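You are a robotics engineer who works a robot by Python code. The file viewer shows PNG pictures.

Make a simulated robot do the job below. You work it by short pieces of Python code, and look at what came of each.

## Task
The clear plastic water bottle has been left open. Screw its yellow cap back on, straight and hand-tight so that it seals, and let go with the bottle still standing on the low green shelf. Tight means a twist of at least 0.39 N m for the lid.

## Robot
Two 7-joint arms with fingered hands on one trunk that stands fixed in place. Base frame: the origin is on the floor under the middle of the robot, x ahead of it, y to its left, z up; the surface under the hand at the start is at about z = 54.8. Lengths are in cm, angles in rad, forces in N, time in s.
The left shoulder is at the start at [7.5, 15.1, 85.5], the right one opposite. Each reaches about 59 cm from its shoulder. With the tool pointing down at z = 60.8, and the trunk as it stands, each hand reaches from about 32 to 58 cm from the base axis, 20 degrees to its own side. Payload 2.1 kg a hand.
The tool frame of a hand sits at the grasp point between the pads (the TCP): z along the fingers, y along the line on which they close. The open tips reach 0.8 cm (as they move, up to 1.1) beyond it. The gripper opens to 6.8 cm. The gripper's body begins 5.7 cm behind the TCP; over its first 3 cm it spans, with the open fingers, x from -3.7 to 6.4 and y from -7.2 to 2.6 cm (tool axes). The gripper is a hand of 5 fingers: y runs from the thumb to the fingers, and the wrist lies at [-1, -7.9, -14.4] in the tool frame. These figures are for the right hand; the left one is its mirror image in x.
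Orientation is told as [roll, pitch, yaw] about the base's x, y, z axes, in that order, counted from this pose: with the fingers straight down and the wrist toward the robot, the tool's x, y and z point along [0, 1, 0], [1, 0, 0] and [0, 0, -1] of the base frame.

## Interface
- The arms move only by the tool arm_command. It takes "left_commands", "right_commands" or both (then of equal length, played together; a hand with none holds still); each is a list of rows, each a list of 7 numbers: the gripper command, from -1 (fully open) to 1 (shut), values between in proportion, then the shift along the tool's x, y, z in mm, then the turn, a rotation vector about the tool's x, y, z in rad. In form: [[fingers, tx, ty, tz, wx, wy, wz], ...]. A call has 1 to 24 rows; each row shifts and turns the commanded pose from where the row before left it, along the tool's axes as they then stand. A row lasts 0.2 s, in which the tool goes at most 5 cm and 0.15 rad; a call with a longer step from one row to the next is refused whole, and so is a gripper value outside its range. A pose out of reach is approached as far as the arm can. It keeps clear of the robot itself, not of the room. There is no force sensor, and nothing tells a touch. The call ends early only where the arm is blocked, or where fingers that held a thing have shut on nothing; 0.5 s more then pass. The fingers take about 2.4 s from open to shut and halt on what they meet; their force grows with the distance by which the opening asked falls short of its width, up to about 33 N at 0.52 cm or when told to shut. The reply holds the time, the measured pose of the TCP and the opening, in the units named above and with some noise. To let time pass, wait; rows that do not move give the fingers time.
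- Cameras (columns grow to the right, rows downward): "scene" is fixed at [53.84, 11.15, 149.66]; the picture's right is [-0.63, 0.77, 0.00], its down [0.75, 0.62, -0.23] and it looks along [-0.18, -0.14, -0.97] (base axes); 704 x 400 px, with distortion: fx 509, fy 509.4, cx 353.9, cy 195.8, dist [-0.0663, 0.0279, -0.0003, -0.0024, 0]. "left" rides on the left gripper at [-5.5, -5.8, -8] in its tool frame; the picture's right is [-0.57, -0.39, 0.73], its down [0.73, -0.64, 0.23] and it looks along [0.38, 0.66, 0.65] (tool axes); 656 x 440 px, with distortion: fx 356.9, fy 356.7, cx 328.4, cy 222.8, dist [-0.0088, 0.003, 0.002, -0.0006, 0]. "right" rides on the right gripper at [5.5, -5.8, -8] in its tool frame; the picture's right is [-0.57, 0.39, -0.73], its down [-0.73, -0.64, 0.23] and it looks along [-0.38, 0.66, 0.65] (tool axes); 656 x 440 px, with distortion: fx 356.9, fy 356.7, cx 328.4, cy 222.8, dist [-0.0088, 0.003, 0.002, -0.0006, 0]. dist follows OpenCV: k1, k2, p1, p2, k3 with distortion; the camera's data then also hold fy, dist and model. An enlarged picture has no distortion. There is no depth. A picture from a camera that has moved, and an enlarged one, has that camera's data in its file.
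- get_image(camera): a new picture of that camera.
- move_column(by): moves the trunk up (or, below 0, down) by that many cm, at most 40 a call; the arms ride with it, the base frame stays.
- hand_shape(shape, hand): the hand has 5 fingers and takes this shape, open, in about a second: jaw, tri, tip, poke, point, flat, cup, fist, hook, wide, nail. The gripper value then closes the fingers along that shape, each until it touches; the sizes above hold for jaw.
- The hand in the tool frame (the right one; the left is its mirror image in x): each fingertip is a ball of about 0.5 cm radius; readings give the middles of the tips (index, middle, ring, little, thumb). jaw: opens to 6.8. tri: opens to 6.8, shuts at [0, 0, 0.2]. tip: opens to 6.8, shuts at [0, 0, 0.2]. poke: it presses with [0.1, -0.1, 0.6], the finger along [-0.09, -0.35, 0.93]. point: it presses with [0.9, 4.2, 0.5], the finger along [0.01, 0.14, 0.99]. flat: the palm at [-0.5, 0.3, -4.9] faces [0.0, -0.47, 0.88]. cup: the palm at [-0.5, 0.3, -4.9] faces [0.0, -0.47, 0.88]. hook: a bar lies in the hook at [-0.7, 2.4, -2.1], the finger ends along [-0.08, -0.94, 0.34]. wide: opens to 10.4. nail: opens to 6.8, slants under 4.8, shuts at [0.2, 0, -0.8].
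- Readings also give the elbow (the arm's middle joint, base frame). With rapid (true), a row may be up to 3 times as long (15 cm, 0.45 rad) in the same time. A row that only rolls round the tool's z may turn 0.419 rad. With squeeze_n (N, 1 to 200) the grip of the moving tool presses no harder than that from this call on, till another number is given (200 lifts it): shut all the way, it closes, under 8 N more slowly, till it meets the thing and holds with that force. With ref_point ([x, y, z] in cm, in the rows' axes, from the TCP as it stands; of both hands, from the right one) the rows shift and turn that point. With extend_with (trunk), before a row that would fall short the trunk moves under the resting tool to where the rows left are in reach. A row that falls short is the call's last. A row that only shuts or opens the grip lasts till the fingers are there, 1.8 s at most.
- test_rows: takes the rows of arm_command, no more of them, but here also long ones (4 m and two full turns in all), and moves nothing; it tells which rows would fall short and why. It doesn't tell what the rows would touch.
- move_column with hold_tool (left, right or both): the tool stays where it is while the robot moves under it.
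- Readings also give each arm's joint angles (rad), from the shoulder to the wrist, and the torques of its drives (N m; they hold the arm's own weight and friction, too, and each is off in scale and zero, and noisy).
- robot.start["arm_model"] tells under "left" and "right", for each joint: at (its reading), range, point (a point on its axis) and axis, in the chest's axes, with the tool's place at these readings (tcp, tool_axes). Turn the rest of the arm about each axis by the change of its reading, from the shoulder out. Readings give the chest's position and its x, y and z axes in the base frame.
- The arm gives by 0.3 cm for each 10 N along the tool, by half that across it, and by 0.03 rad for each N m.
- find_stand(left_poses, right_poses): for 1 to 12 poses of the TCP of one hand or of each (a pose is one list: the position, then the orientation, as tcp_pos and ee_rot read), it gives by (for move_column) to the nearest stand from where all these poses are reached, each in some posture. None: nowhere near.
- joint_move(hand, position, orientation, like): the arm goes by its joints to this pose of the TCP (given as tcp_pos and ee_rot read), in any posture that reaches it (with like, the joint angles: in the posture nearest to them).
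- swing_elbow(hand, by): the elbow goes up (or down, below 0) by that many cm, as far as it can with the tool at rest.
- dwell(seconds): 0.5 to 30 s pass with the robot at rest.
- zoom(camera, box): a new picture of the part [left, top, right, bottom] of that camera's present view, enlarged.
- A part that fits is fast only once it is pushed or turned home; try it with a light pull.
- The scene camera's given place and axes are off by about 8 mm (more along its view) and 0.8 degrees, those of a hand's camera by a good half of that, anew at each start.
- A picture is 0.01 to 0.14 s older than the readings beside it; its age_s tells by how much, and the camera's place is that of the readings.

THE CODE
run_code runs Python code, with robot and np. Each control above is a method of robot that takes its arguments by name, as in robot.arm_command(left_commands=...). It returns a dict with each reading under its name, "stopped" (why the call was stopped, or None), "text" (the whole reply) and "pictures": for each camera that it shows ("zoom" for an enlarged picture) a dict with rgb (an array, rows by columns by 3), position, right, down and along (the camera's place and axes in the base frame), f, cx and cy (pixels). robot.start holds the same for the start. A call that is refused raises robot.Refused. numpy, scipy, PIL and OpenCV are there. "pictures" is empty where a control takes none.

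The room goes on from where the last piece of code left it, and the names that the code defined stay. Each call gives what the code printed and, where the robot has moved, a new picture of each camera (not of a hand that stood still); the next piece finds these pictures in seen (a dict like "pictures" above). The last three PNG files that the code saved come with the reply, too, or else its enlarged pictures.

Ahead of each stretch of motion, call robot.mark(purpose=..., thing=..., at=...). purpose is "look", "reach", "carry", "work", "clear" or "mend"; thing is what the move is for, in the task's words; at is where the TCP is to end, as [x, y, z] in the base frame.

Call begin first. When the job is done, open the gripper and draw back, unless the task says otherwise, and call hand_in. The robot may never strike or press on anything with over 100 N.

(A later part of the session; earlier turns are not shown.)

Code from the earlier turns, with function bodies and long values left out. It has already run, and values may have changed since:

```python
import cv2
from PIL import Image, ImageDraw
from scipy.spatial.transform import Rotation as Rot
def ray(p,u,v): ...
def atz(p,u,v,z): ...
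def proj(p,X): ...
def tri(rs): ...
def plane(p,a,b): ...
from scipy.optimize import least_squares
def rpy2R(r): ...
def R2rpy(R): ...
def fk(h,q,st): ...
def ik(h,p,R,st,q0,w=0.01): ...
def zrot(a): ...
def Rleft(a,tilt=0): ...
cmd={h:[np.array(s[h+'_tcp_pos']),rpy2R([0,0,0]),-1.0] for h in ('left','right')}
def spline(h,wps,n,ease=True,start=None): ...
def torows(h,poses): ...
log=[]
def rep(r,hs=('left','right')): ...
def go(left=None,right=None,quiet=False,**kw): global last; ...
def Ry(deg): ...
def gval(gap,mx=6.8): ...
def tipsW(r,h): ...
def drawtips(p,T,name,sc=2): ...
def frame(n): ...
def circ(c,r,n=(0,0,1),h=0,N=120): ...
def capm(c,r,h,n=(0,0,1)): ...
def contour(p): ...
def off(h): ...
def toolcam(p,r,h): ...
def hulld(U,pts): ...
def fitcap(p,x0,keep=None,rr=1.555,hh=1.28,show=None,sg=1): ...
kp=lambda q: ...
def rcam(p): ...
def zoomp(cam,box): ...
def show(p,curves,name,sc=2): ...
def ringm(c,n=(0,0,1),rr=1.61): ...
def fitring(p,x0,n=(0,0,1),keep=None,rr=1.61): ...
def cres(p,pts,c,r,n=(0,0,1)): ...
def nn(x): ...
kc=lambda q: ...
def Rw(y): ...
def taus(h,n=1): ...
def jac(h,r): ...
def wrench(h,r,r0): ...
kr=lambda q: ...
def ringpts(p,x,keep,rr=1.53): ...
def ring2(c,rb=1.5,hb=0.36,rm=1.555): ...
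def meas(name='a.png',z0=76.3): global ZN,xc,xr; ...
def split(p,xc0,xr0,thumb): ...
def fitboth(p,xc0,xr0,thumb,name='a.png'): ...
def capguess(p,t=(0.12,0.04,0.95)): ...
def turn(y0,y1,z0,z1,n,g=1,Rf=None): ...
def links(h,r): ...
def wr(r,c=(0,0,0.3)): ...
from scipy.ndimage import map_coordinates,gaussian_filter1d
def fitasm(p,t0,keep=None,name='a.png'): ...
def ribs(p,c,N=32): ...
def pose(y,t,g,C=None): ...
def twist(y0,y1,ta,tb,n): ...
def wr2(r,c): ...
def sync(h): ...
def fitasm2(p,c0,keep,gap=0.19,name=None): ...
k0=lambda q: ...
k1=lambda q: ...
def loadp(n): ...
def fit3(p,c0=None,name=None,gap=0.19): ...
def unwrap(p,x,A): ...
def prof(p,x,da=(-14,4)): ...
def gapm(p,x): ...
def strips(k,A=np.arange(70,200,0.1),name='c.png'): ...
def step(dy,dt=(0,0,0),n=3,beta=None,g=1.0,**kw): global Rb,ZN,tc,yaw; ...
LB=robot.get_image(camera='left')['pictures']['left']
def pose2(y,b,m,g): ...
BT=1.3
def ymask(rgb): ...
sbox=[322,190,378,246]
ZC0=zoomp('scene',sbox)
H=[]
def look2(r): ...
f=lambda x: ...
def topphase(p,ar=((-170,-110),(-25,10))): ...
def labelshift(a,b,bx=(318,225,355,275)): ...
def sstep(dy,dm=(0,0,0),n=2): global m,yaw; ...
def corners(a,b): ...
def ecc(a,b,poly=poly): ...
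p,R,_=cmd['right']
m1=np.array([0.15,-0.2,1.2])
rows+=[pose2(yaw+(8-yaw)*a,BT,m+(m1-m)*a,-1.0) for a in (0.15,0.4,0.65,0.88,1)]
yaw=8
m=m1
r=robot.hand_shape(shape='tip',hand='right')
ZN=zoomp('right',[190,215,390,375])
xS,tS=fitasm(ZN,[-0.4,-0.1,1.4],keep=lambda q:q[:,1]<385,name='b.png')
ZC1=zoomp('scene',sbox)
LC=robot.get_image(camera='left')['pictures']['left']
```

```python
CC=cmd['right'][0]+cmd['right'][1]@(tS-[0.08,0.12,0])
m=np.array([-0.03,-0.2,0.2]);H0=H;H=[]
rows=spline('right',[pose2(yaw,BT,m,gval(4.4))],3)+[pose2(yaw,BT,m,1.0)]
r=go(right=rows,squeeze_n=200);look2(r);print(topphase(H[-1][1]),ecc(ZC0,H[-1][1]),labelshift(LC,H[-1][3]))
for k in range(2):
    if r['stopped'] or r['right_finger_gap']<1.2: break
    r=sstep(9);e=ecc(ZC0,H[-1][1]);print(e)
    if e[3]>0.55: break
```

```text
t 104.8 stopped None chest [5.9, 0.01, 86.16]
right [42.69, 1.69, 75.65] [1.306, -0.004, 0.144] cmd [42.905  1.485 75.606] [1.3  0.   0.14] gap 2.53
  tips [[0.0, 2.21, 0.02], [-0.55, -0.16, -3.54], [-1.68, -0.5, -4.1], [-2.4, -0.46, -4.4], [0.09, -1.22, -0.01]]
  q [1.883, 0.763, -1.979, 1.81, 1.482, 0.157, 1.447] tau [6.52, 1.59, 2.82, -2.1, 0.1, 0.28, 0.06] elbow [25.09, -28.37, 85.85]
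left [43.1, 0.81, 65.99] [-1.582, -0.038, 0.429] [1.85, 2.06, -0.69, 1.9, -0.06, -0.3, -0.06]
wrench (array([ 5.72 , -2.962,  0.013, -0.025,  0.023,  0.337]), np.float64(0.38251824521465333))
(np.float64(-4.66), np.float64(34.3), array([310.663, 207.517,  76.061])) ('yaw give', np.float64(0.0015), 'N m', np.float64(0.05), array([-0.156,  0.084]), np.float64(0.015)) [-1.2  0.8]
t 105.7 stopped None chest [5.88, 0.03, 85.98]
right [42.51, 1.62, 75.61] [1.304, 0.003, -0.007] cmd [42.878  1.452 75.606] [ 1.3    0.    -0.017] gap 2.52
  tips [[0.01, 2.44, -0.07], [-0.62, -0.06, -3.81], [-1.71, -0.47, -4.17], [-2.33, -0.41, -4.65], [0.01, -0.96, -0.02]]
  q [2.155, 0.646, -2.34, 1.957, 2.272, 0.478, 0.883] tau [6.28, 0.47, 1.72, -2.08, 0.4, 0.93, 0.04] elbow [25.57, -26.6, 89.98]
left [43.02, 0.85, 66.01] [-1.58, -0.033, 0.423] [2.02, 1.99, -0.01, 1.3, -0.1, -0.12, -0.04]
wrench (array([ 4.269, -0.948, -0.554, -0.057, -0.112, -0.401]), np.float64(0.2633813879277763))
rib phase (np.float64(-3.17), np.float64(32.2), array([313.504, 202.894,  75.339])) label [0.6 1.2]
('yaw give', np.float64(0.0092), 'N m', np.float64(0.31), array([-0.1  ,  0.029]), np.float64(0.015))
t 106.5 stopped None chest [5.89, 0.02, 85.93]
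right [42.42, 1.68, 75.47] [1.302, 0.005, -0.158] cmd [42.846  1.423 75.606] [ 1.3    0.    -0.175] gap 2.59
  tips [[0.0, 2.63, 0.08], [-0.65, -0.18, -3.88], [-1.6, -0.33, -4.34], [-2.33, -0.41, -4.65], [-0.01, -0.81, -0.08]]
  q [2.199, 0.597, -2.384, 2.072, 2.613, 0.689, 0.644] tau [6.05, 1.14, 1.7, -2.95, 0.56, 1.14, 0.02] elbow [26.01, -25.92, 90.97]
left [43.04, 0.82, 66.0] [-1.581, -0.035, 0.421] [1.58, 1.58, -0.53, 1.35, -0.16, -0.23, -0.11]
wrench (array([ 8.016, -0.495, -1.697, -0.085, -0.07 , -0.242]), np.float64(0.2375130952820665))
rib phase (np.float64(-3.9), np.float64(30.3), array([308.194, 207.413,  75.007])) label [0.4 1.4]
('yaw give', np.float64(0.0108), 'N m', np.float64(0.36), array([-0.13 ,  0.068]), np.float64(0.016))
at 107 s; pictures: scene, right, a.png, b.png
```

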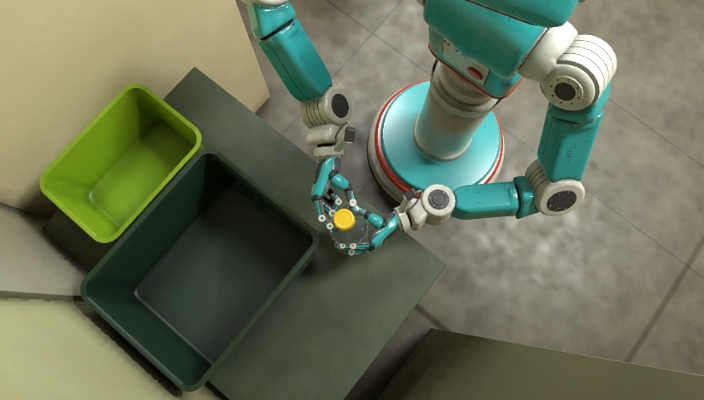

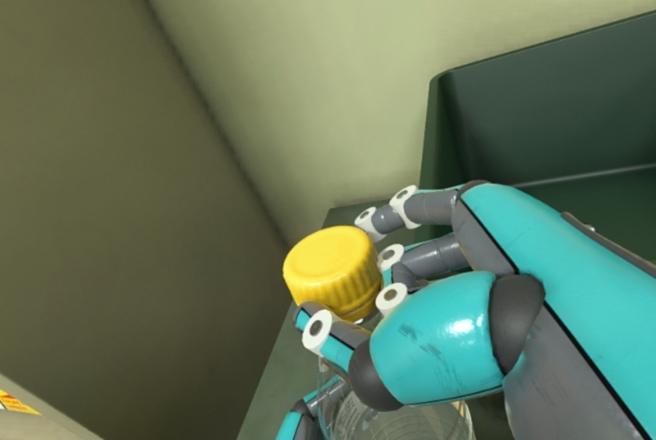

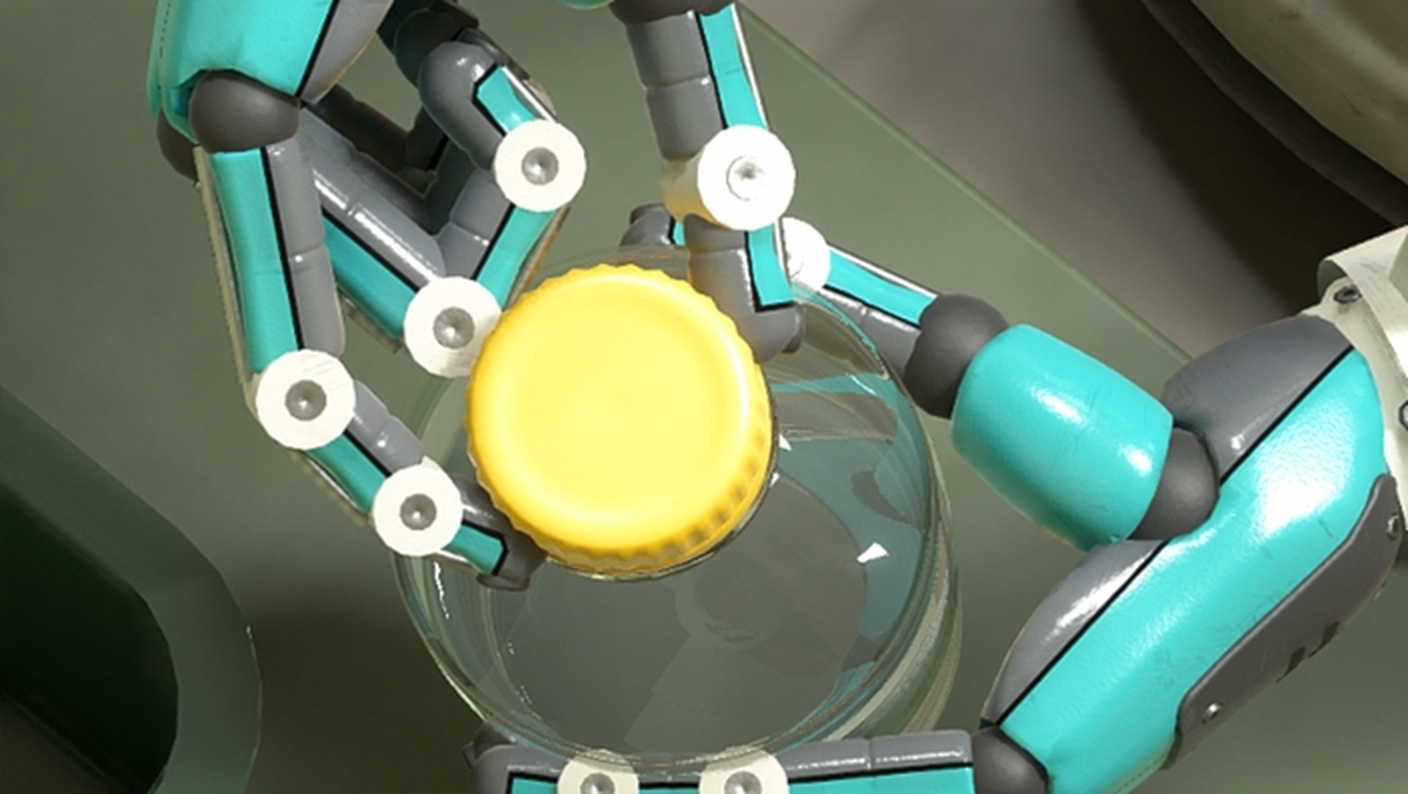

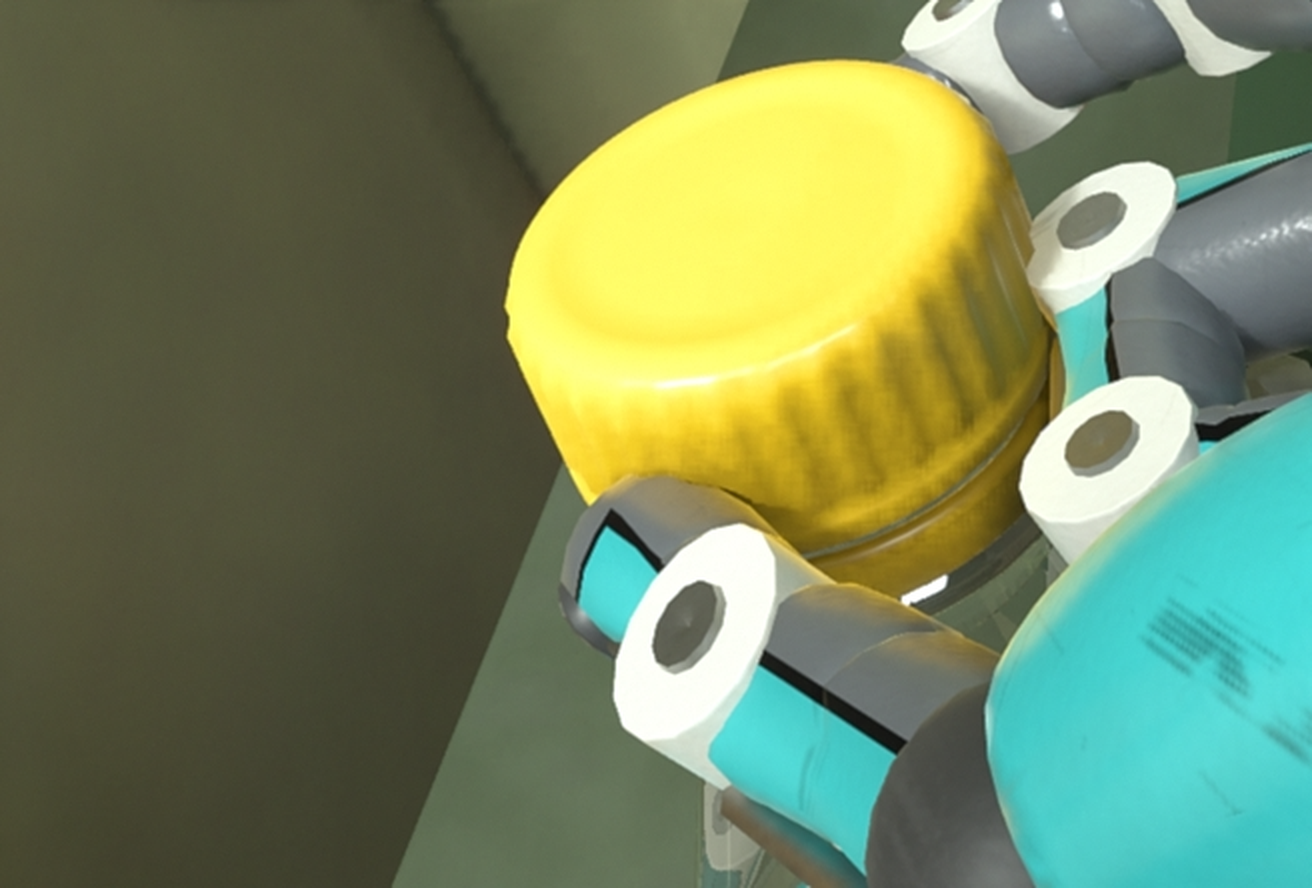

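```python
AL=0.0
def pose2(y,b,m,g,al=None):
    R=Ry(y)@Rot.from_rotvec([AL if al is None else al,0,0]).as_matrix()@Rot.from_rotvec([0,b,0]).as_matrix();return (CC+[0,0,0.63]-R@np.array(m,float),R,g)
p,R,_=cmd['right'];m1=np.array([-0.3,-0.3,2.0]);rows=[(p,R,gval(6.0))]
rows+=[pose2(yaw+(15-yaw)*a,BT+(0.9-BT)*a,m+(m1-m)*a,-1.0,0.075*a) for a in (0.12,0.3,0.5,0.7,0.88,1)]
r=go(right=rows);yaw=15;m=m1;BT=0.9;AL=0.075
r=robot.hand_shape(shape='tri',hand='right');last=r;rep(r);freeS=r
ZN=zoomp('right',[170,225,370,385])
xS,tS=fitasm(ZN,[-0.7,-0.2,2.4],keep=lambda q:(q[:,1]<385)|(q[:,0]<250),name='b.png')
ZC2=zoomp('scene',sbox);Image.fromarray(ZC2['rgb']).resize((1408,794),Image.LANCZOS).save('a.png')
LD=robot.get_image(camera='left')['pictures']['left']
print(topphase(ZC2),ecc(ZC0,ZC2),labelshift(LC,LD),wr2(r,m))
```

```text
t 110.3 stopped None chest [5.87, 0.02, 85.93]
right [43.35, 0.54, 76.87] [0.901, 0.07, 0.269] cmd [43.434  0.413 76.975] [0.9   0.075 0.262] gap 6.31
  tips [[-0.03, 3.7, 0.2], [-0.62, -0.33, -3.12], [-1.56, -0.57, -3.65], [-2.37, -0.56, -4.04], [0.01, -3.88, 0.03]]
  q [2.183, 0.668, -2.077, 1.696, 2.349, -0.314, 0.585] tau [6.41, 0.05, 2.25, -0.4, -0.04, 0.32, 0.05] elbow [25.29, -26.89, 90.76]
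t 111.2 stopped None chest [5.89, 0.02, 85.93]
left [42.89, 0.92, 65.88] [-1.584, -0.037, 0.431] cmd [42.839  1.023 66.055] [-1.585 -0.036  0.432] gap 5.53
  tips [[-0.28, 3.34, 0.34], [0.79, 2.8, 0.42], [1.77, 2.87, 0.19], [2.92, 3.19, -1.01], [-0.02, -3.21, 0.18]]
  q [0.522, 0.522, -0.829, 1.766, 1.986, 0.318, 0.106] tau [3.1, 1.34, 0.82, 1.21, -0.07, 0.06, -0.01] elbow [14.56, 24.09, 67.01]
right [43.45, 0.46, 77.0] [0.897, 0.068, 0.264] cmd [43.434  0.413 76.975] [0.9   0.075 0.262] gap 6.35
  tips [[0.62, 3.81, 0.25], [-0.55, 3.51, 0.32], [-1.56, -0.57, -3.65], [-2.37, -0.56, -4.04], [0.01, -3.88, 0.03]]
  q [2.189, 0.67, -2.079, 1.7, 2.349, -0.312, 0.588] tau [5.94, -0.47, 2.53, -0.85, 0.01, 0.24, -0.01] elbow [25.16, -26.73, 90.89]
cap [42.869  1.501 74.891  0.081] in tool [-0.793 -0.052  2.202] 0.5452514729543907
(np.float64(-4.66), np.float64(43.2), array([335.469, 190.15 ,  74.842])) ('yaw give', np.float64(0.0002), 'N m', np.float64(0.01), array([0.024, 0.005]), np.float64(0.012)) [0.2 0.6] (array([ 0.582, -0.405,  0.009,  0.001,  0.002,  0.146]), np.float64(0.1428049431446358))
at 111 s; pictures: scene, right, b.png, a.png
```

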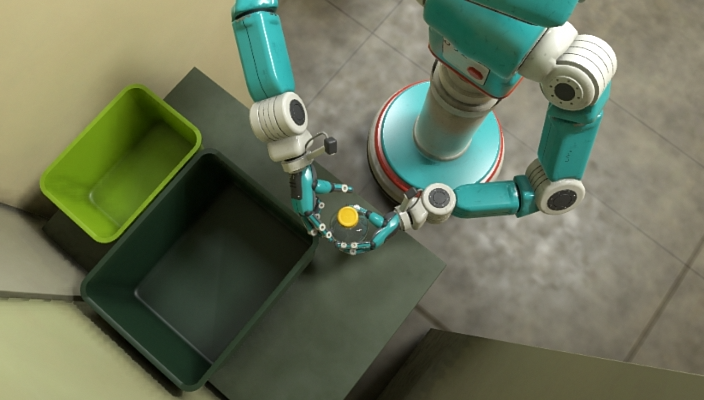

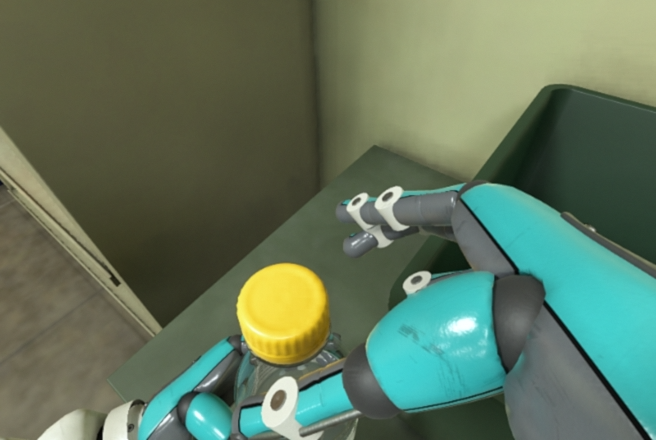

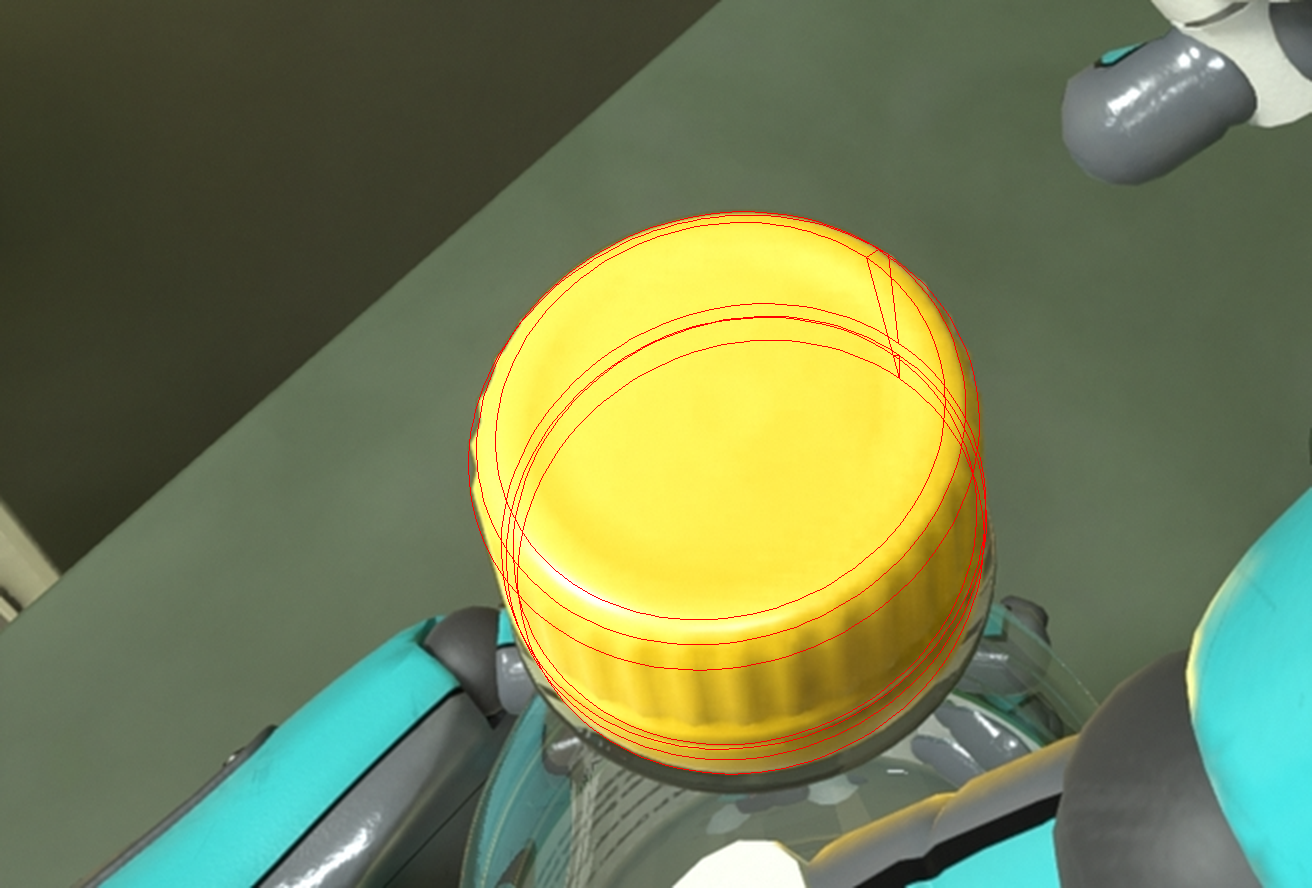

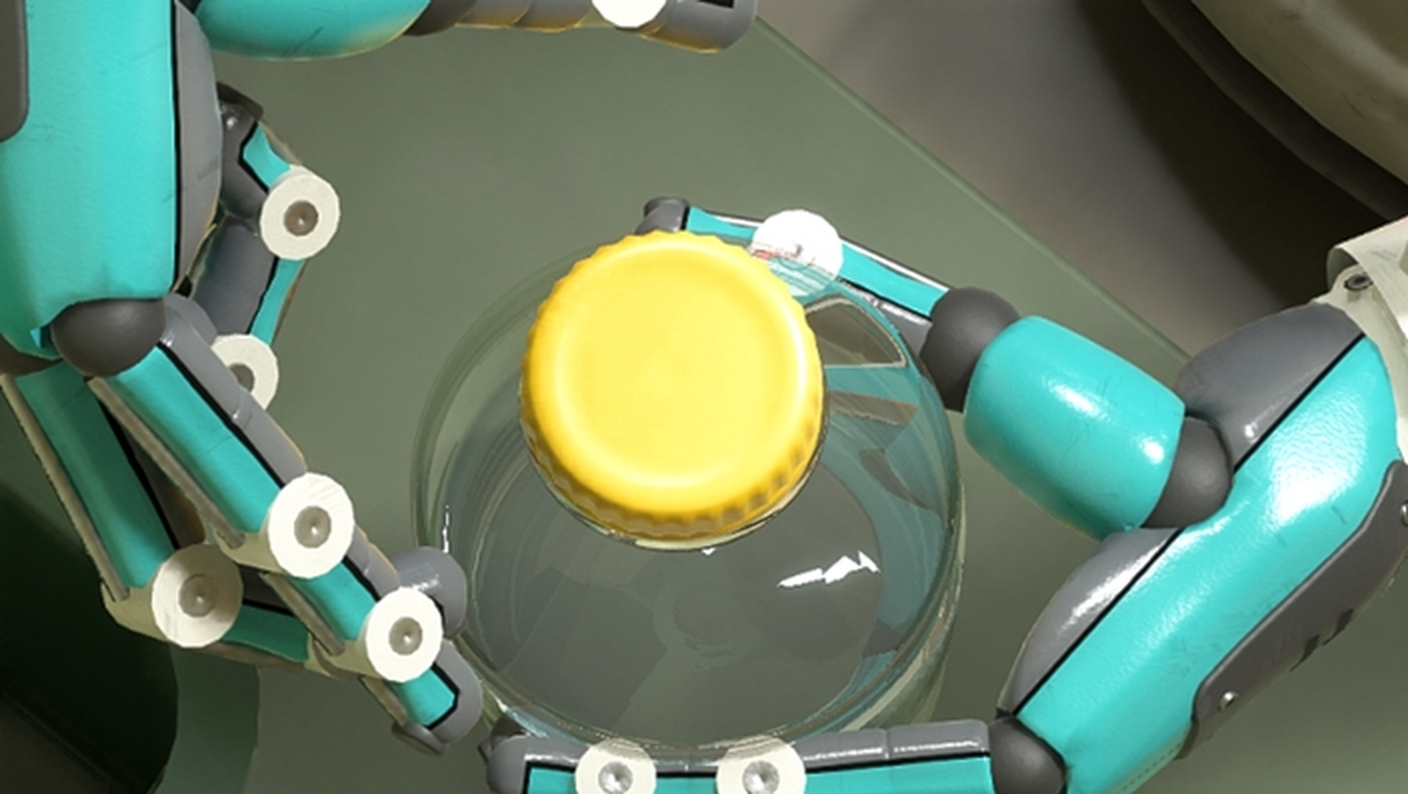

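```python
import inspect
print(cmd['right'][0], cmd['right'][2], cmd['left'][0], cmd['left'][2])
print(yaw,BT,AL,m,tS,CC)
print(cmd['right'][0]+cmd['right'][1]@(tS-np.array([0.1,0.12,0])))
from PIL import Image
for c in ('scene','left','right'):
    p=robot.get_image(camera=c)['pictures'][c]
    Image.fromarray(p['rgb']).save(f'/tmp/now_{c}.png')
```

```text
[43.434  0.413 76.975] -1.0 [42.839  1.023 66.055] 1.0
15 0.9 0.075 [-0.3 -0.3  2. ] [-0.793 -0.052  2.202] [42.681  1.64  74.893]
[42.816  1.458 74.925]
at 111 s; pictures: now_scene.png, now_left.png, now_right.png
```

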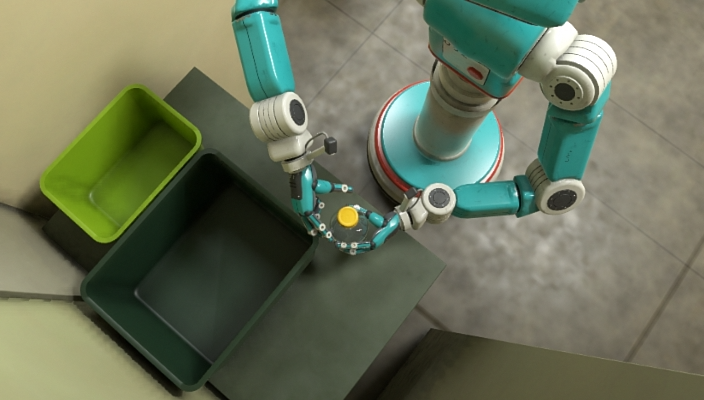

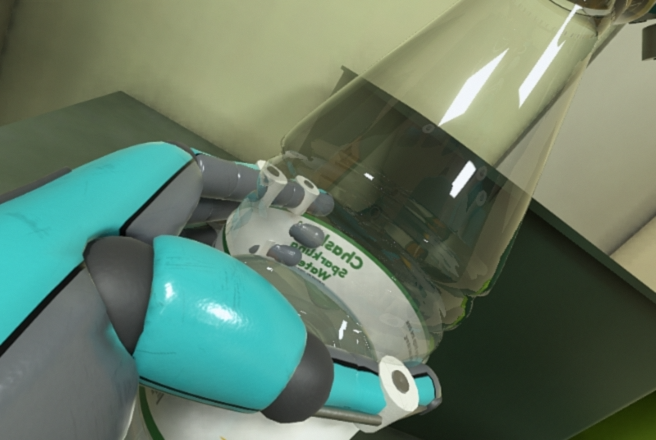

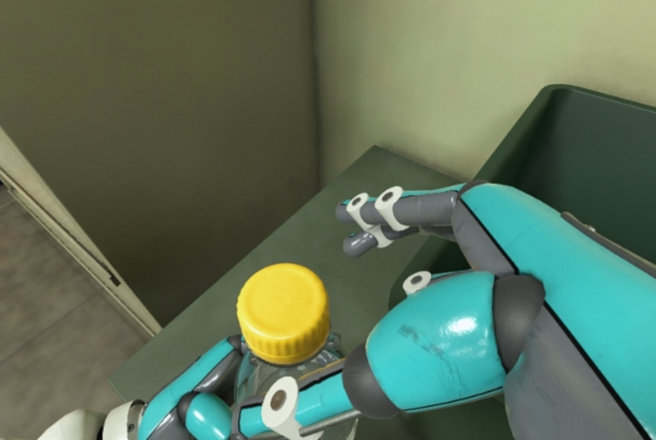

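```python
CC=cmd['right'][0]+cmd['right'][1]@(tS-np.array([0.1,0.12,0]))
for r_ in log[-26:]:
    print(r_['time'],r_['right_finger_gap'],np.round(r_['right_ee_rot'],2),r_['right_fingertips'])
```

```text
62.6 5.13 [0.12 0.   1.23] [[0.4, 2.98, 0.34], [-0.73, 2.89, 0.3], [-1.72, 3.02, 0.12], [-2.81, 3.11, -0.93], [-0.07, -2.98, 0.25]]
66.8 1.38 [ 0.1  -0.    0.98] [[0.57, 0.9, 0.3], [-0.59, 1.3, 0.26], [-1.75, 0.63, -0.04], [-2.81, 0.48, -0.82], [-0.27, -2.21, 0.13]]
67.9 1.62 [ 0.1  -0.    0.74] [[0.51, 0.64, 0.15], [-0.84, 1.1, 0.3], [-1.83, 0.78, 0.0], [-2.81, 0.48, -0.82], [-0.76, -2.29, 0.11]]
69.0 1.62 [ 0.1  -0.    0.52] [[0.51, 0.52, 0.16], [-0.69, 1.21, 0.34], [-1.76, 0.88, 0.07], [-2.81, 0.48, -0.82], [-1.32, -2.33, 0.03]]
70.1 1.57 [ 0.11 -0.01  0.31] [[0.35, 0.23, 0.12], [-0.74, 0.95, 0.18], [-1.87, 0.98, 0.0], [-2.81, 0.48, -0.82], [-1.83, -2.17, -0.18]]
71.0 1.09 [ 0.1  -0.01  0.17] [[0.46, 0.31, 0.13], [-0.55, 1.19, 0.31], [-1.8, 1.25, -0.01], [-2.9, 0.55, -0.76], [-1.62, -2.07, -0.09]]
71.9 1.09 [ 0.1  -0.    0.08] [[0.51, 0.33, 0.07], [-0.22, 1.25, 0.23], [-2.01, 1.25, 0.05], [-2.9, 0.55, -0.76], [-1.65, -1.89, -0.11]]
72.8 1.04 [ 0.1  -0.01  0.  ] [[0.5, 0.22, -0.05], [-0.73, 1.28, 0.26], [-2.01, 1.25, 0.05], [-2.81, 0.6, -0.83], [-1.7, -1.88, -0.14]]
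74.1 1.53 [ 0.17 -0.   -0.13] [[0.37, -0.1, -0.1], [-0.61, 1.18, 0.31], [-2.01, 1.25, 0.05], [-2.98, 0.45, -0.88], [-2.24, -1.87, -0.35]]
75.2 1.31 [ 0.22 -0.01 -0.25] [[0.32, -0.51, -0.36], [-0.63, 1.01, 0.16], [-1.85, 1.27, -0.03], [-3.17, 0.35, -0.94], [-2.35, -1.84, -0.49]]
76.6 1.07 [ 0.18  0.   -0.31] [[0.26, -0.41, -0.23], [-0.5, 1.31, 0.3], [-1.76, 1.66, 0.05], [-3.08, 0.54, -0.79], [-2.11, -1.83, -0.34]]
79.9 4.99 [ 0.1  -0.    0.96] [[0.4, 3.06, 0.2], [-0.68, 2.92, 0.22], [-1.83, 2.99, -0.04], [-2.8, 2.81, -0.75], [0.0, -3.03, 0.21]]
81.6 1.51 [ 0.1  -0.    0.96] [[0.49, 0.82, 0.2], [-0.82, 1.24, 0.18], [-1.89, 0.94, 0.04], [-2.8, 0.58, -0.75], [0.24, -1.84, 0.18]]
82.8 1.77 [ 0.1  -0.    0.72] [[0.19, 0.82, 0.16], [-0.69, 1.26, 0.23], [-1.85, 1.09, 0.0], [-2.8, 0.58, -0.75], [-0.38, -2.06, 0.18]]
84.3 1.15 [ 0.25 -0.01  0.44] [[0.35, -0.2, -0.16], [-0.86, 0.82, 0.26], [-1.74, 1.01, -0.01], [-2.99, 0.46, -0.85], [0.47, -0.5, -0.06]]
88.3 6.78 [ 1.3  -0.    0.18] [[0.37, 3.73, 0.36], [-0.74, 3.82, 0.31], [-1.82, 3.92, 0.07], [-2.84, 3.69, -1.21], [0.03, -3.86, 0.06]]
92.9 1.94 [1.3  0.   0.17] [[0.58, 1.1, 0.16], [-0.56, 0.86, 0.05], [-1.62, -0.5, -4.24], [-2.39, -0.48, -4.59], [-0.06, -2.2, 0.2]]
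94.6 1.97 [1.3  0.   0.04] [[0.6, 1.13, 0.22], [-0.6, 0.9, 0.22], [-1.51, -0.38, -4.31], [-2.39, -0.48, -4.59], [-0.13, -2.17, 0.19]]
95.5 1.97 [ 1.3   0.   -0.09] [[0.59, 1.16, 0.33], [-0.63, 1.0, 0.24], [-1.51, -0.38, -4.31], [-2.39, -0.48, -4.59], [-0.07, -2.07, 0.12]]
96.5 2.0 [ 1.3   0.   -0.23] [[0.69, 1.4, 0.29], [-0.65, 1.11, 0.29], [-1.69, -0.28, -4.31], [-2.4, -0.45, -4.67], [-0.19, -1.85, 0.01]]
98.2 1.78 [ 1.3   0.   -0.36] [[0.6, 1.3, 0.26], [-0.6, 0.98, 0.3], [-1.71, -0.12, -4.31], [-2.4, -0.45, -4.67], [0.01, -1.96, -0.01]]
101.3 6.47 [ 1.3  -0.01  0.14] [[0.53, 3.68, 0.23], [-0.48, 3.95, 0.32], [-1.69, -0.39, -3.71], [-2.5, -0.5, -4.18], [-0.01, -3.94, 0.14]]
104.8 2.53 [ 1.31 -0.    0.14] [[0.0, 2.21, 0.02], [-0.55, -0.16, -3.54], [-1.68, -0.5, -4.1], [-2.4, -0.46, -4.4], [0.09, -1.22, -0.01]]
105.7 2.52 [ 1.3   0.   -0.01] [[0.01, 2.44, -0.07], [-0.62, -0.06, -3.81], [-1.71, -0.47, -4.17], [-2.33, -0.41, -4.65], [0.01, -0.96, -0.02]]
106.5 2.59 [ 1.3   0.   -0.16] [[0.0, 2.63, 0.08], [-0.65, -0.18, -3.88], [-1.6, -0.33, -4.34], [-2.33, -0.41, -4.65], [-0.01, -0.81, -0.08]]
110.3 6.31 [0.9  0.07 0.27] [[-0.03, 3.7, 0.2], [-0.62, -0.33, -3.12], [-1.56, -0.57, -3.65], [-2.37, -0.56, -4.04], [0.01, -3.88, 0.03]]
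at 111 s; pictures: none, as the robot has not moved
```

```python
r0=robot.get_image(camera='right')
print([k for k in r0.keys()])
print(r0.get('right_fingertips'), r0.get('right_tcp_pos'), r0.get('right_ee_rot'))
for mm in ([-0.30,-0.3,0.30],[-0.2,-0.3,0.2],[-0.15,-0.3,0.2]):
    p,R,_=pose2(yaw,BT,mm,1)
    T=np.array([[0.58,1.1,0.16],[-0.58,1.1,0.2],[-0.06,-2.2,0.2]])@R.T+p
    print(mm,p,np.round(T-CC,2).tolist())
```

```text
['stopped', 'text', 'taken', 'pictures']
None None None
[-0.3, -0.3, 0.3] [43.148  1.497 75.953] [[1.29, 0.8, 1.3], [1.4, 0.11, 0.37], [-1.83, -0.42, 1.02]]
[-0.2, -0.3, 0.2] [43.134  1.51  75.813] [[1.28, 0.81, 1.16], [1.39, 0.13, 0.23], [-1.84, -0.4, 0.88]]
[-0.15, -0.3, 0.2] [43.139  1.479 75.774] [[1.28, 0.78, 1.12], [1.39, 0.1, 0.19], [-1.84, -0.43, 0.84]]
at 111 s; pictures: none, as the robot has not moved
```

```python
m=np.array([-0.25,-0.35,0.25]);H=[]
robot.mark(purpose='reach',thing='yellow cap',at=[float(x) for x in pose2(yaw,BT,m,1)[0]])
r=go(right=spline('right',[pose2(yaw,BT,m,gval(4.6))],4)+[pose2(yaw,BT,m,1.0)],squeeze_n=200)
look2(r)
print(np.round(tipsW(r,'right')-CC,2))
print(topphase(H[-1][1]),ecc(ZC0,H[-1][1]),labelshift(LD,H[-1][3]))
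```

```text
t 113.5 stopped None chest [6.14, 0.07, 86.09]
right [42.95, 1.6, 75.74] [0.902, 0.073, 0.265] cmd [43.189  1.516 75.879] [0.9   0.075 0.262] gap 1.91
  tips [[0.64, 1.53, 0.18], [-0.73, 1.4, 0.16], [-1.61, -0.51, -4.17], [-2.4, -0.38, -4.59], [0.06, -1.75, 0.26]]
  q [2.178, 0.623, -2.114, 1.712, 2.33, -0.248, 0.621] tau [8.42, -0.44, 4.04, -1.24, 0.15, 1.15, 0.07] elbow [25.63, -26.04, 91.07]
left [42.93, 0.93, 65.87] [-1.584, -0.035, 0.43] [2.44, 0.73, 0.43, 1.23, -0.19, -0.14, -0.05]
wrench (array([ 3.098,  1.823,  4.59 , -0.001, -0.038,  0.228]), np.float64(0.14175359628423692))
[[ 1.49  1.07  1.09]
 [ 1.52  0.18  0.04]
 [ 0.85 -4.09  2.17]
 [ 1.17 -4.85  1.8 ]
 [-1.62 -0.08  0.83]]
(np.float64(4.98), np.float64(24.7), array([335.432, 205.004,  73.067])) ('yaw give', np.float64(0.0019), 'N m', np.float64(0.06), array([0.029, 0.038]), np.float64(0.011)) [ 0.2 -0.4]
at 113 s; pictures: scene, right, a.png, b.png
```

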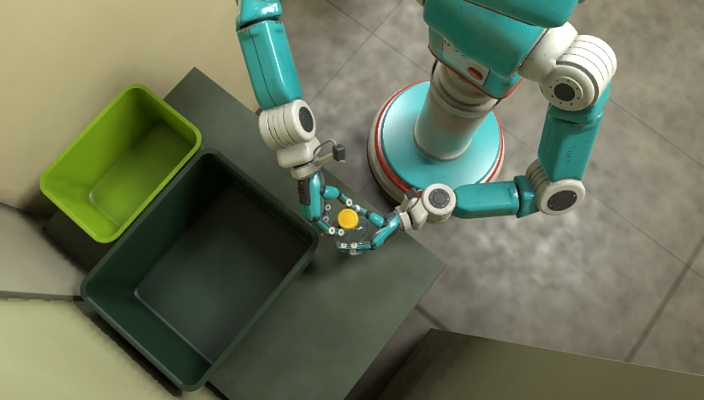

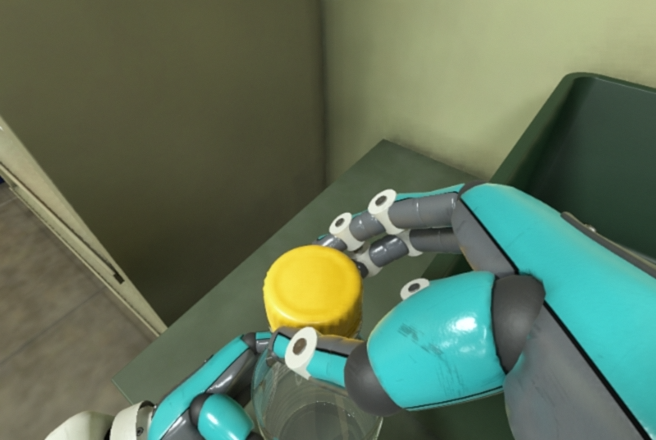

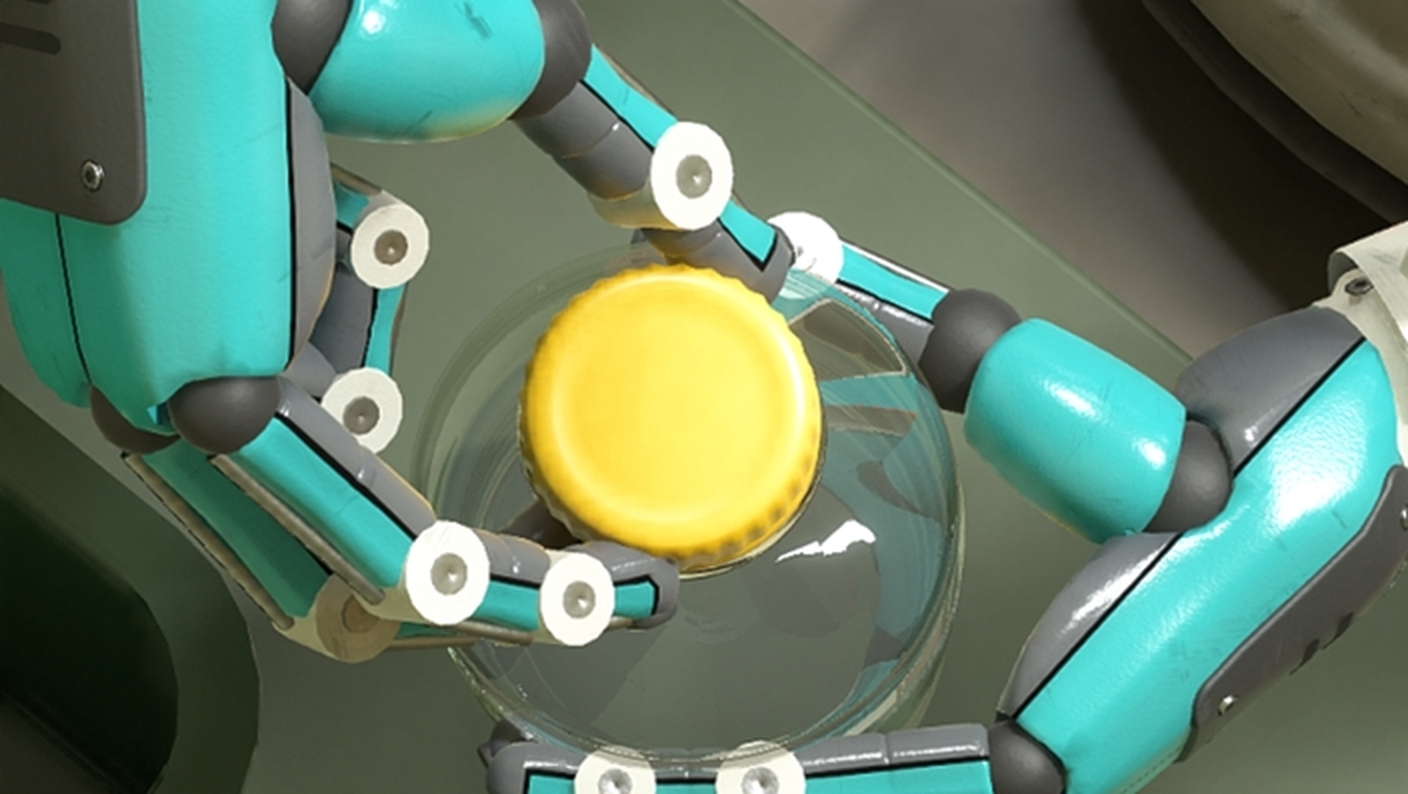

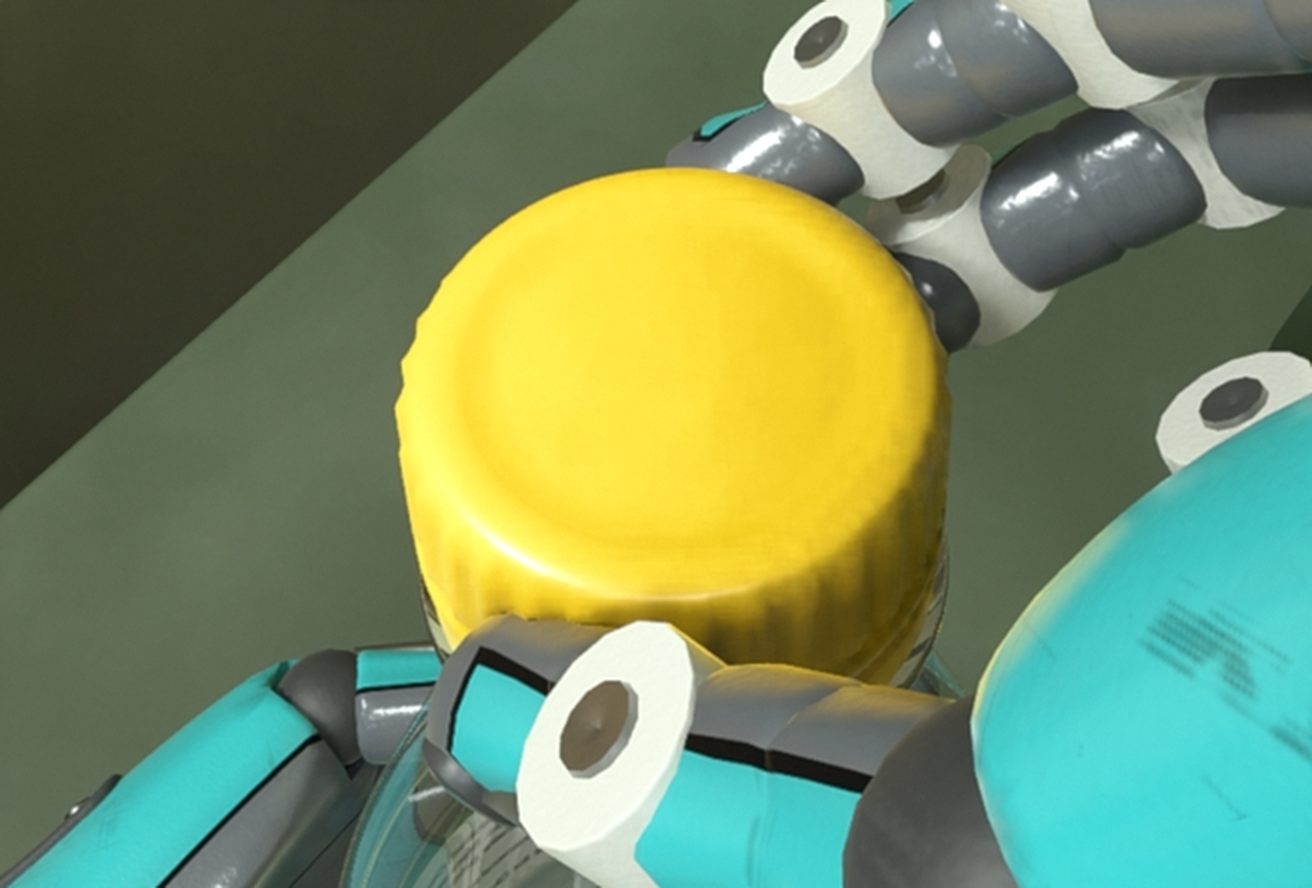

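```python
robot.mark(purpose='work',thing='yellow cap',at=[float(x) for x in pose2(yaw-28,BT,m,1)[0]])
r=sstep(16,n=3)
print(np.round(tipsW(r,'right')-CC,2))
print(ecc(ZC0,H[-1][1]),ecc(H[0][1],H[-1][1]),ecc(ZC2,H[-1][1]))
```

```text
t 114.5 stopped None chest [6.11, 0.1, 86.08]
right [42.91, 1.5, 75.76] [0.903, 0.084, -0.008] cmd [43.191  1.411 75.879] [ 0.9    0.075 -0.017] gap 2.15
  tips [[0.48, 1.55, 0.25], [-0.59, 1.41, 0.3], [-1.59, -0.38, -4.28], [-2.38, -0.3, -4.68], [-0.29, -1.72, 0.03]]
  q [2.524, 0.391, -2.559, 1.929, 2.754, 0.211, 0.656] tau [7.64, 0.31, 1.98, -2.63, 0.09, 1.28, 0.03] elbow [24.57, -22.22, 97.47]
left [42.94, 0.9, 65.9] [-1.585, -0.037, 0.426] [2.46, 1.78, -0.34, 1.2, -0.03, -0.09, -0.07]
wrench (array([ 4.453, -0.984,  3.511, -0.023, -0.085,  0.115]), np.float64(0.13215284870858487))
rib phase (np.float64(-5.01), np.float64(19.5), array([324.689, 192.236,  72.975])) label [-1.2  0.8]
[[ 1.66  0.52  0.93]
 [ 1.44 -0.1   0.07]
 [-0.2  -4.3   2.26]
 [-0.16 -5.1   1.89]
 [-1.64 -0.1   0.73]]
('yaw give', np.float64(0.0059), 'N m', np.float64(0.2), array([0.002, 0.035]), np.float64(0.015)) ('yaw give', np.float64(0.0037), 'N m', np.float64(0.12), array([-0.027, -0.001]), np.float64(0.013)) ('yaw give', np.float64(0.0058), 'N m', np.float64(0.19), array([-0.021,  0.027]), np.float64(0.014))
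at 115 s; pictures: scene, right, a.png, b.png
```

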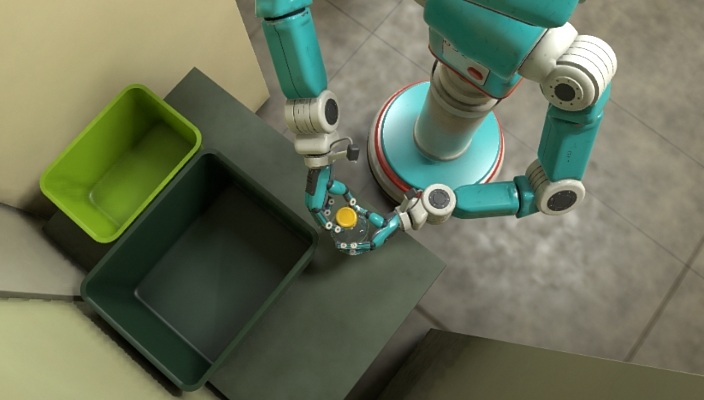

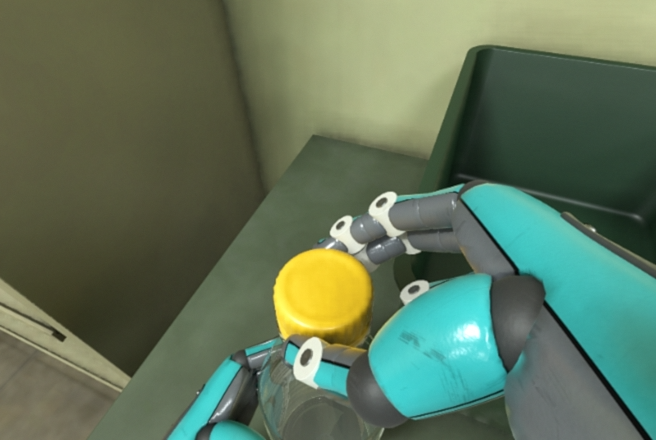

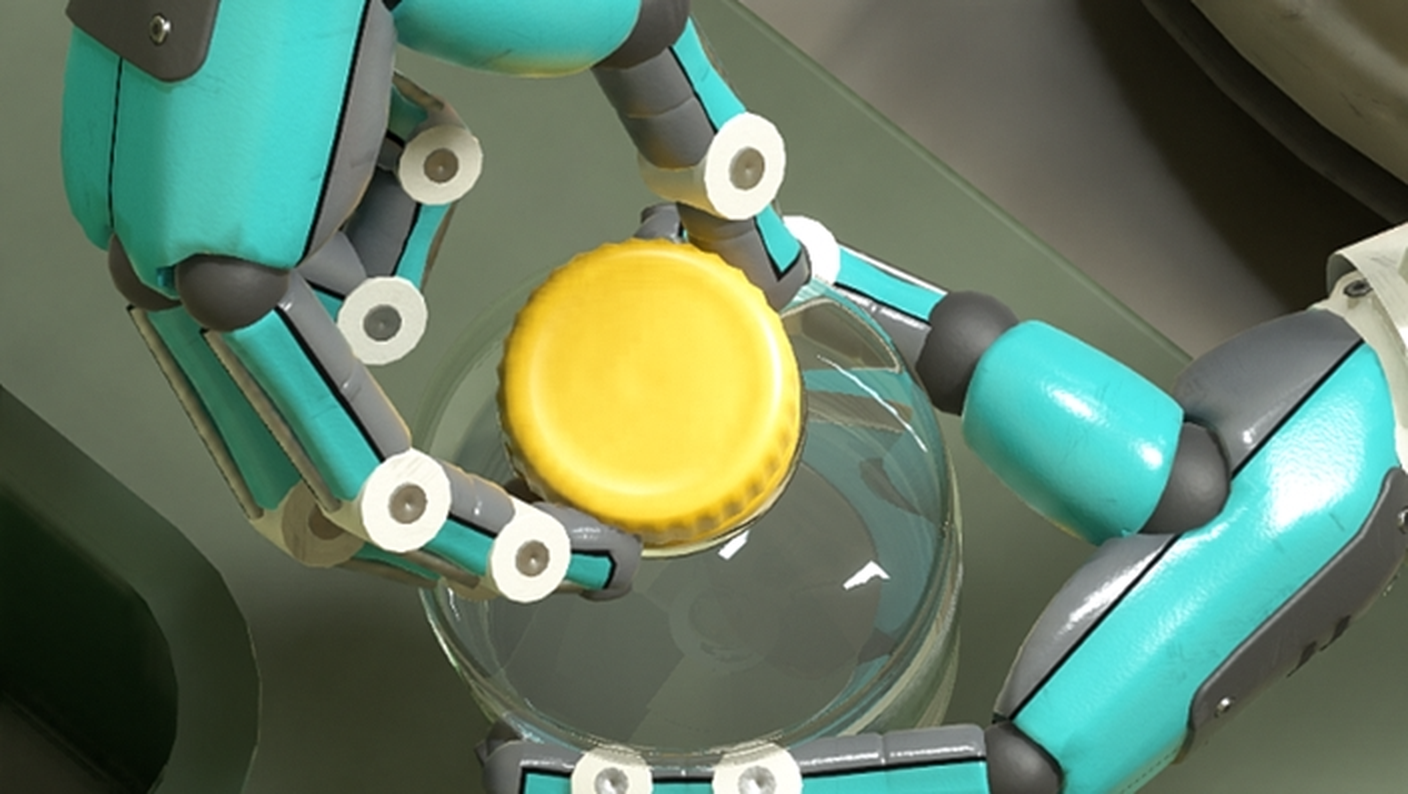

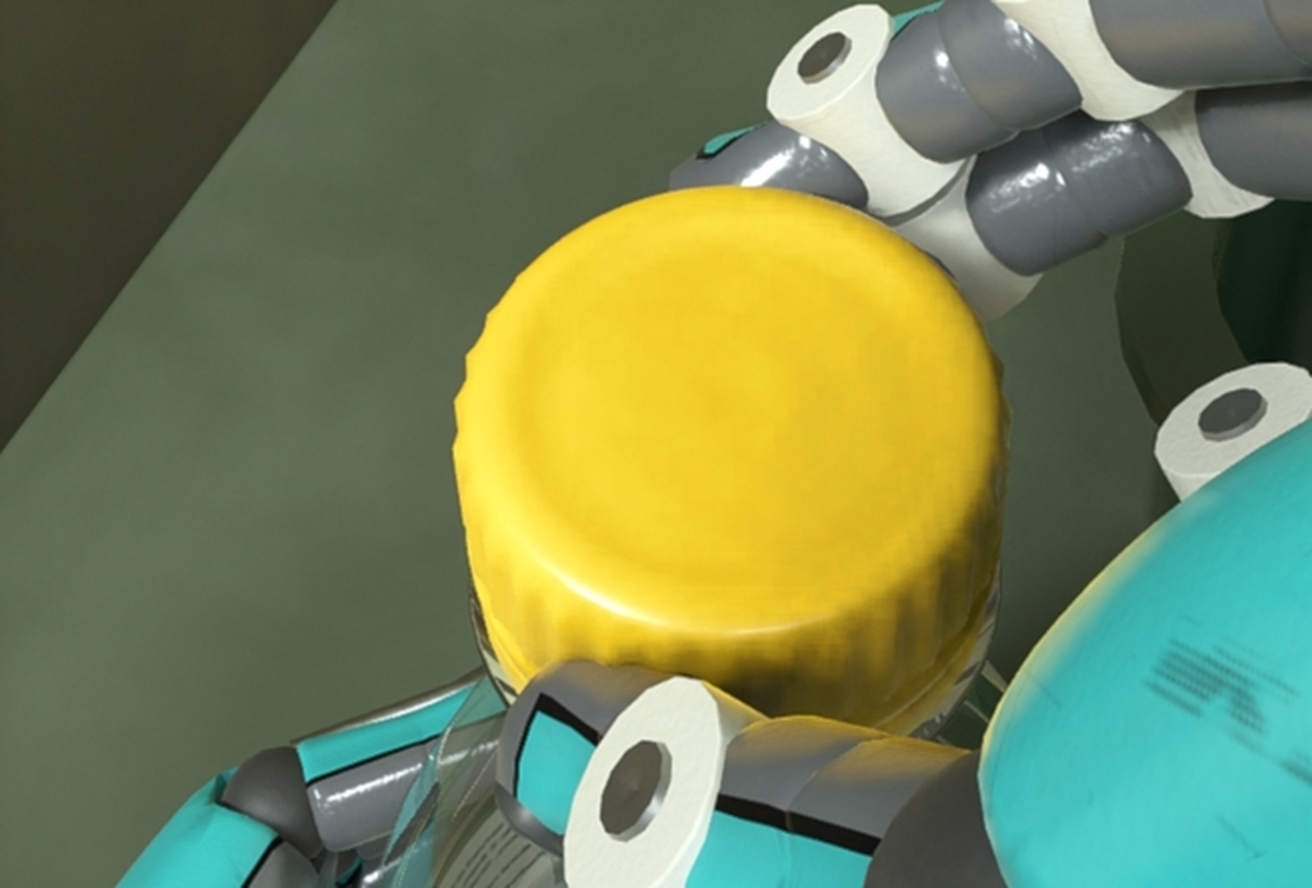

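```python
CC=CC+np.array([0.03,0.25,0.03])
r=sstep(10,n=2)
print(np.round(tipsW(r,'right')-CC,2))
print(ecc(ZC0,H[-1][1]),ecc(H[0][1],H[-1][1]),ecc(ZC2,H[-1][1]))
```

```text
t 115.1 stopped None chest [6.14, 0.04, 85.84]
right [43.13, 1.68, 75.84] [0.91, 0.083, -0.046] cmd [43.207  1.597 75.909] [ 0.9    0.075 -0.192] gap 2.24
  tips [[0.48, 1.55, 0.25], [-0.64, 1.37, 0.25], [-1.64, -0.31, -4.31], [-2.38, -0.3, -4.68], [-0.27, -1.76, 0.02]]
  q [2.536, 0.375, -2.564, 1.946, 2.866, 0.25, 0.585] tau [7.11, 0.67, 2.5, -3.39, 0.11, 1.42, 0.07] elbow [24.67, -21.8, 97.48]
left [42.92, 0.85, 65.97] [-1.58, -0.038, 0.426] [2.05, 1.89, -0.55, 1.21, -0.01, -0.16, -0.14]
wrench (array([ 7.295,  1.584,  2.337, -0.021, -0.048,  0.146]), np.float64(0.1312938547075668))
rib phase (np.float64(-3.84), np.float64(30.3), array([324.195, 194.97 ,  73.045])) label [-0.6  1. ]
[[ 1.87  0.39  0.98]
 [ 1.58 -0.28  0.11]
 [-0.12 -4.42  2.26]
 [-0.17 -5.17  1.9 ]
 [-1.49 -0.1   0.81]]
('yaw give', np.float64(0.0071), 'N m', np.float64(0.24), array([-0.002,  0.054]), np.float64(0.015)) ('yaw give', np.float64(0.0055), 'N m', np.float64(0.18), array([-0.029,  0.012]), np.float64(0.015)) ('yaw give', np.float64(0.007), 'N m', np.float64(0.23), array([-0.026,  0.047]), np.float64(0.015))
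at 115 s; pictures: scene, a.png, b.png
```

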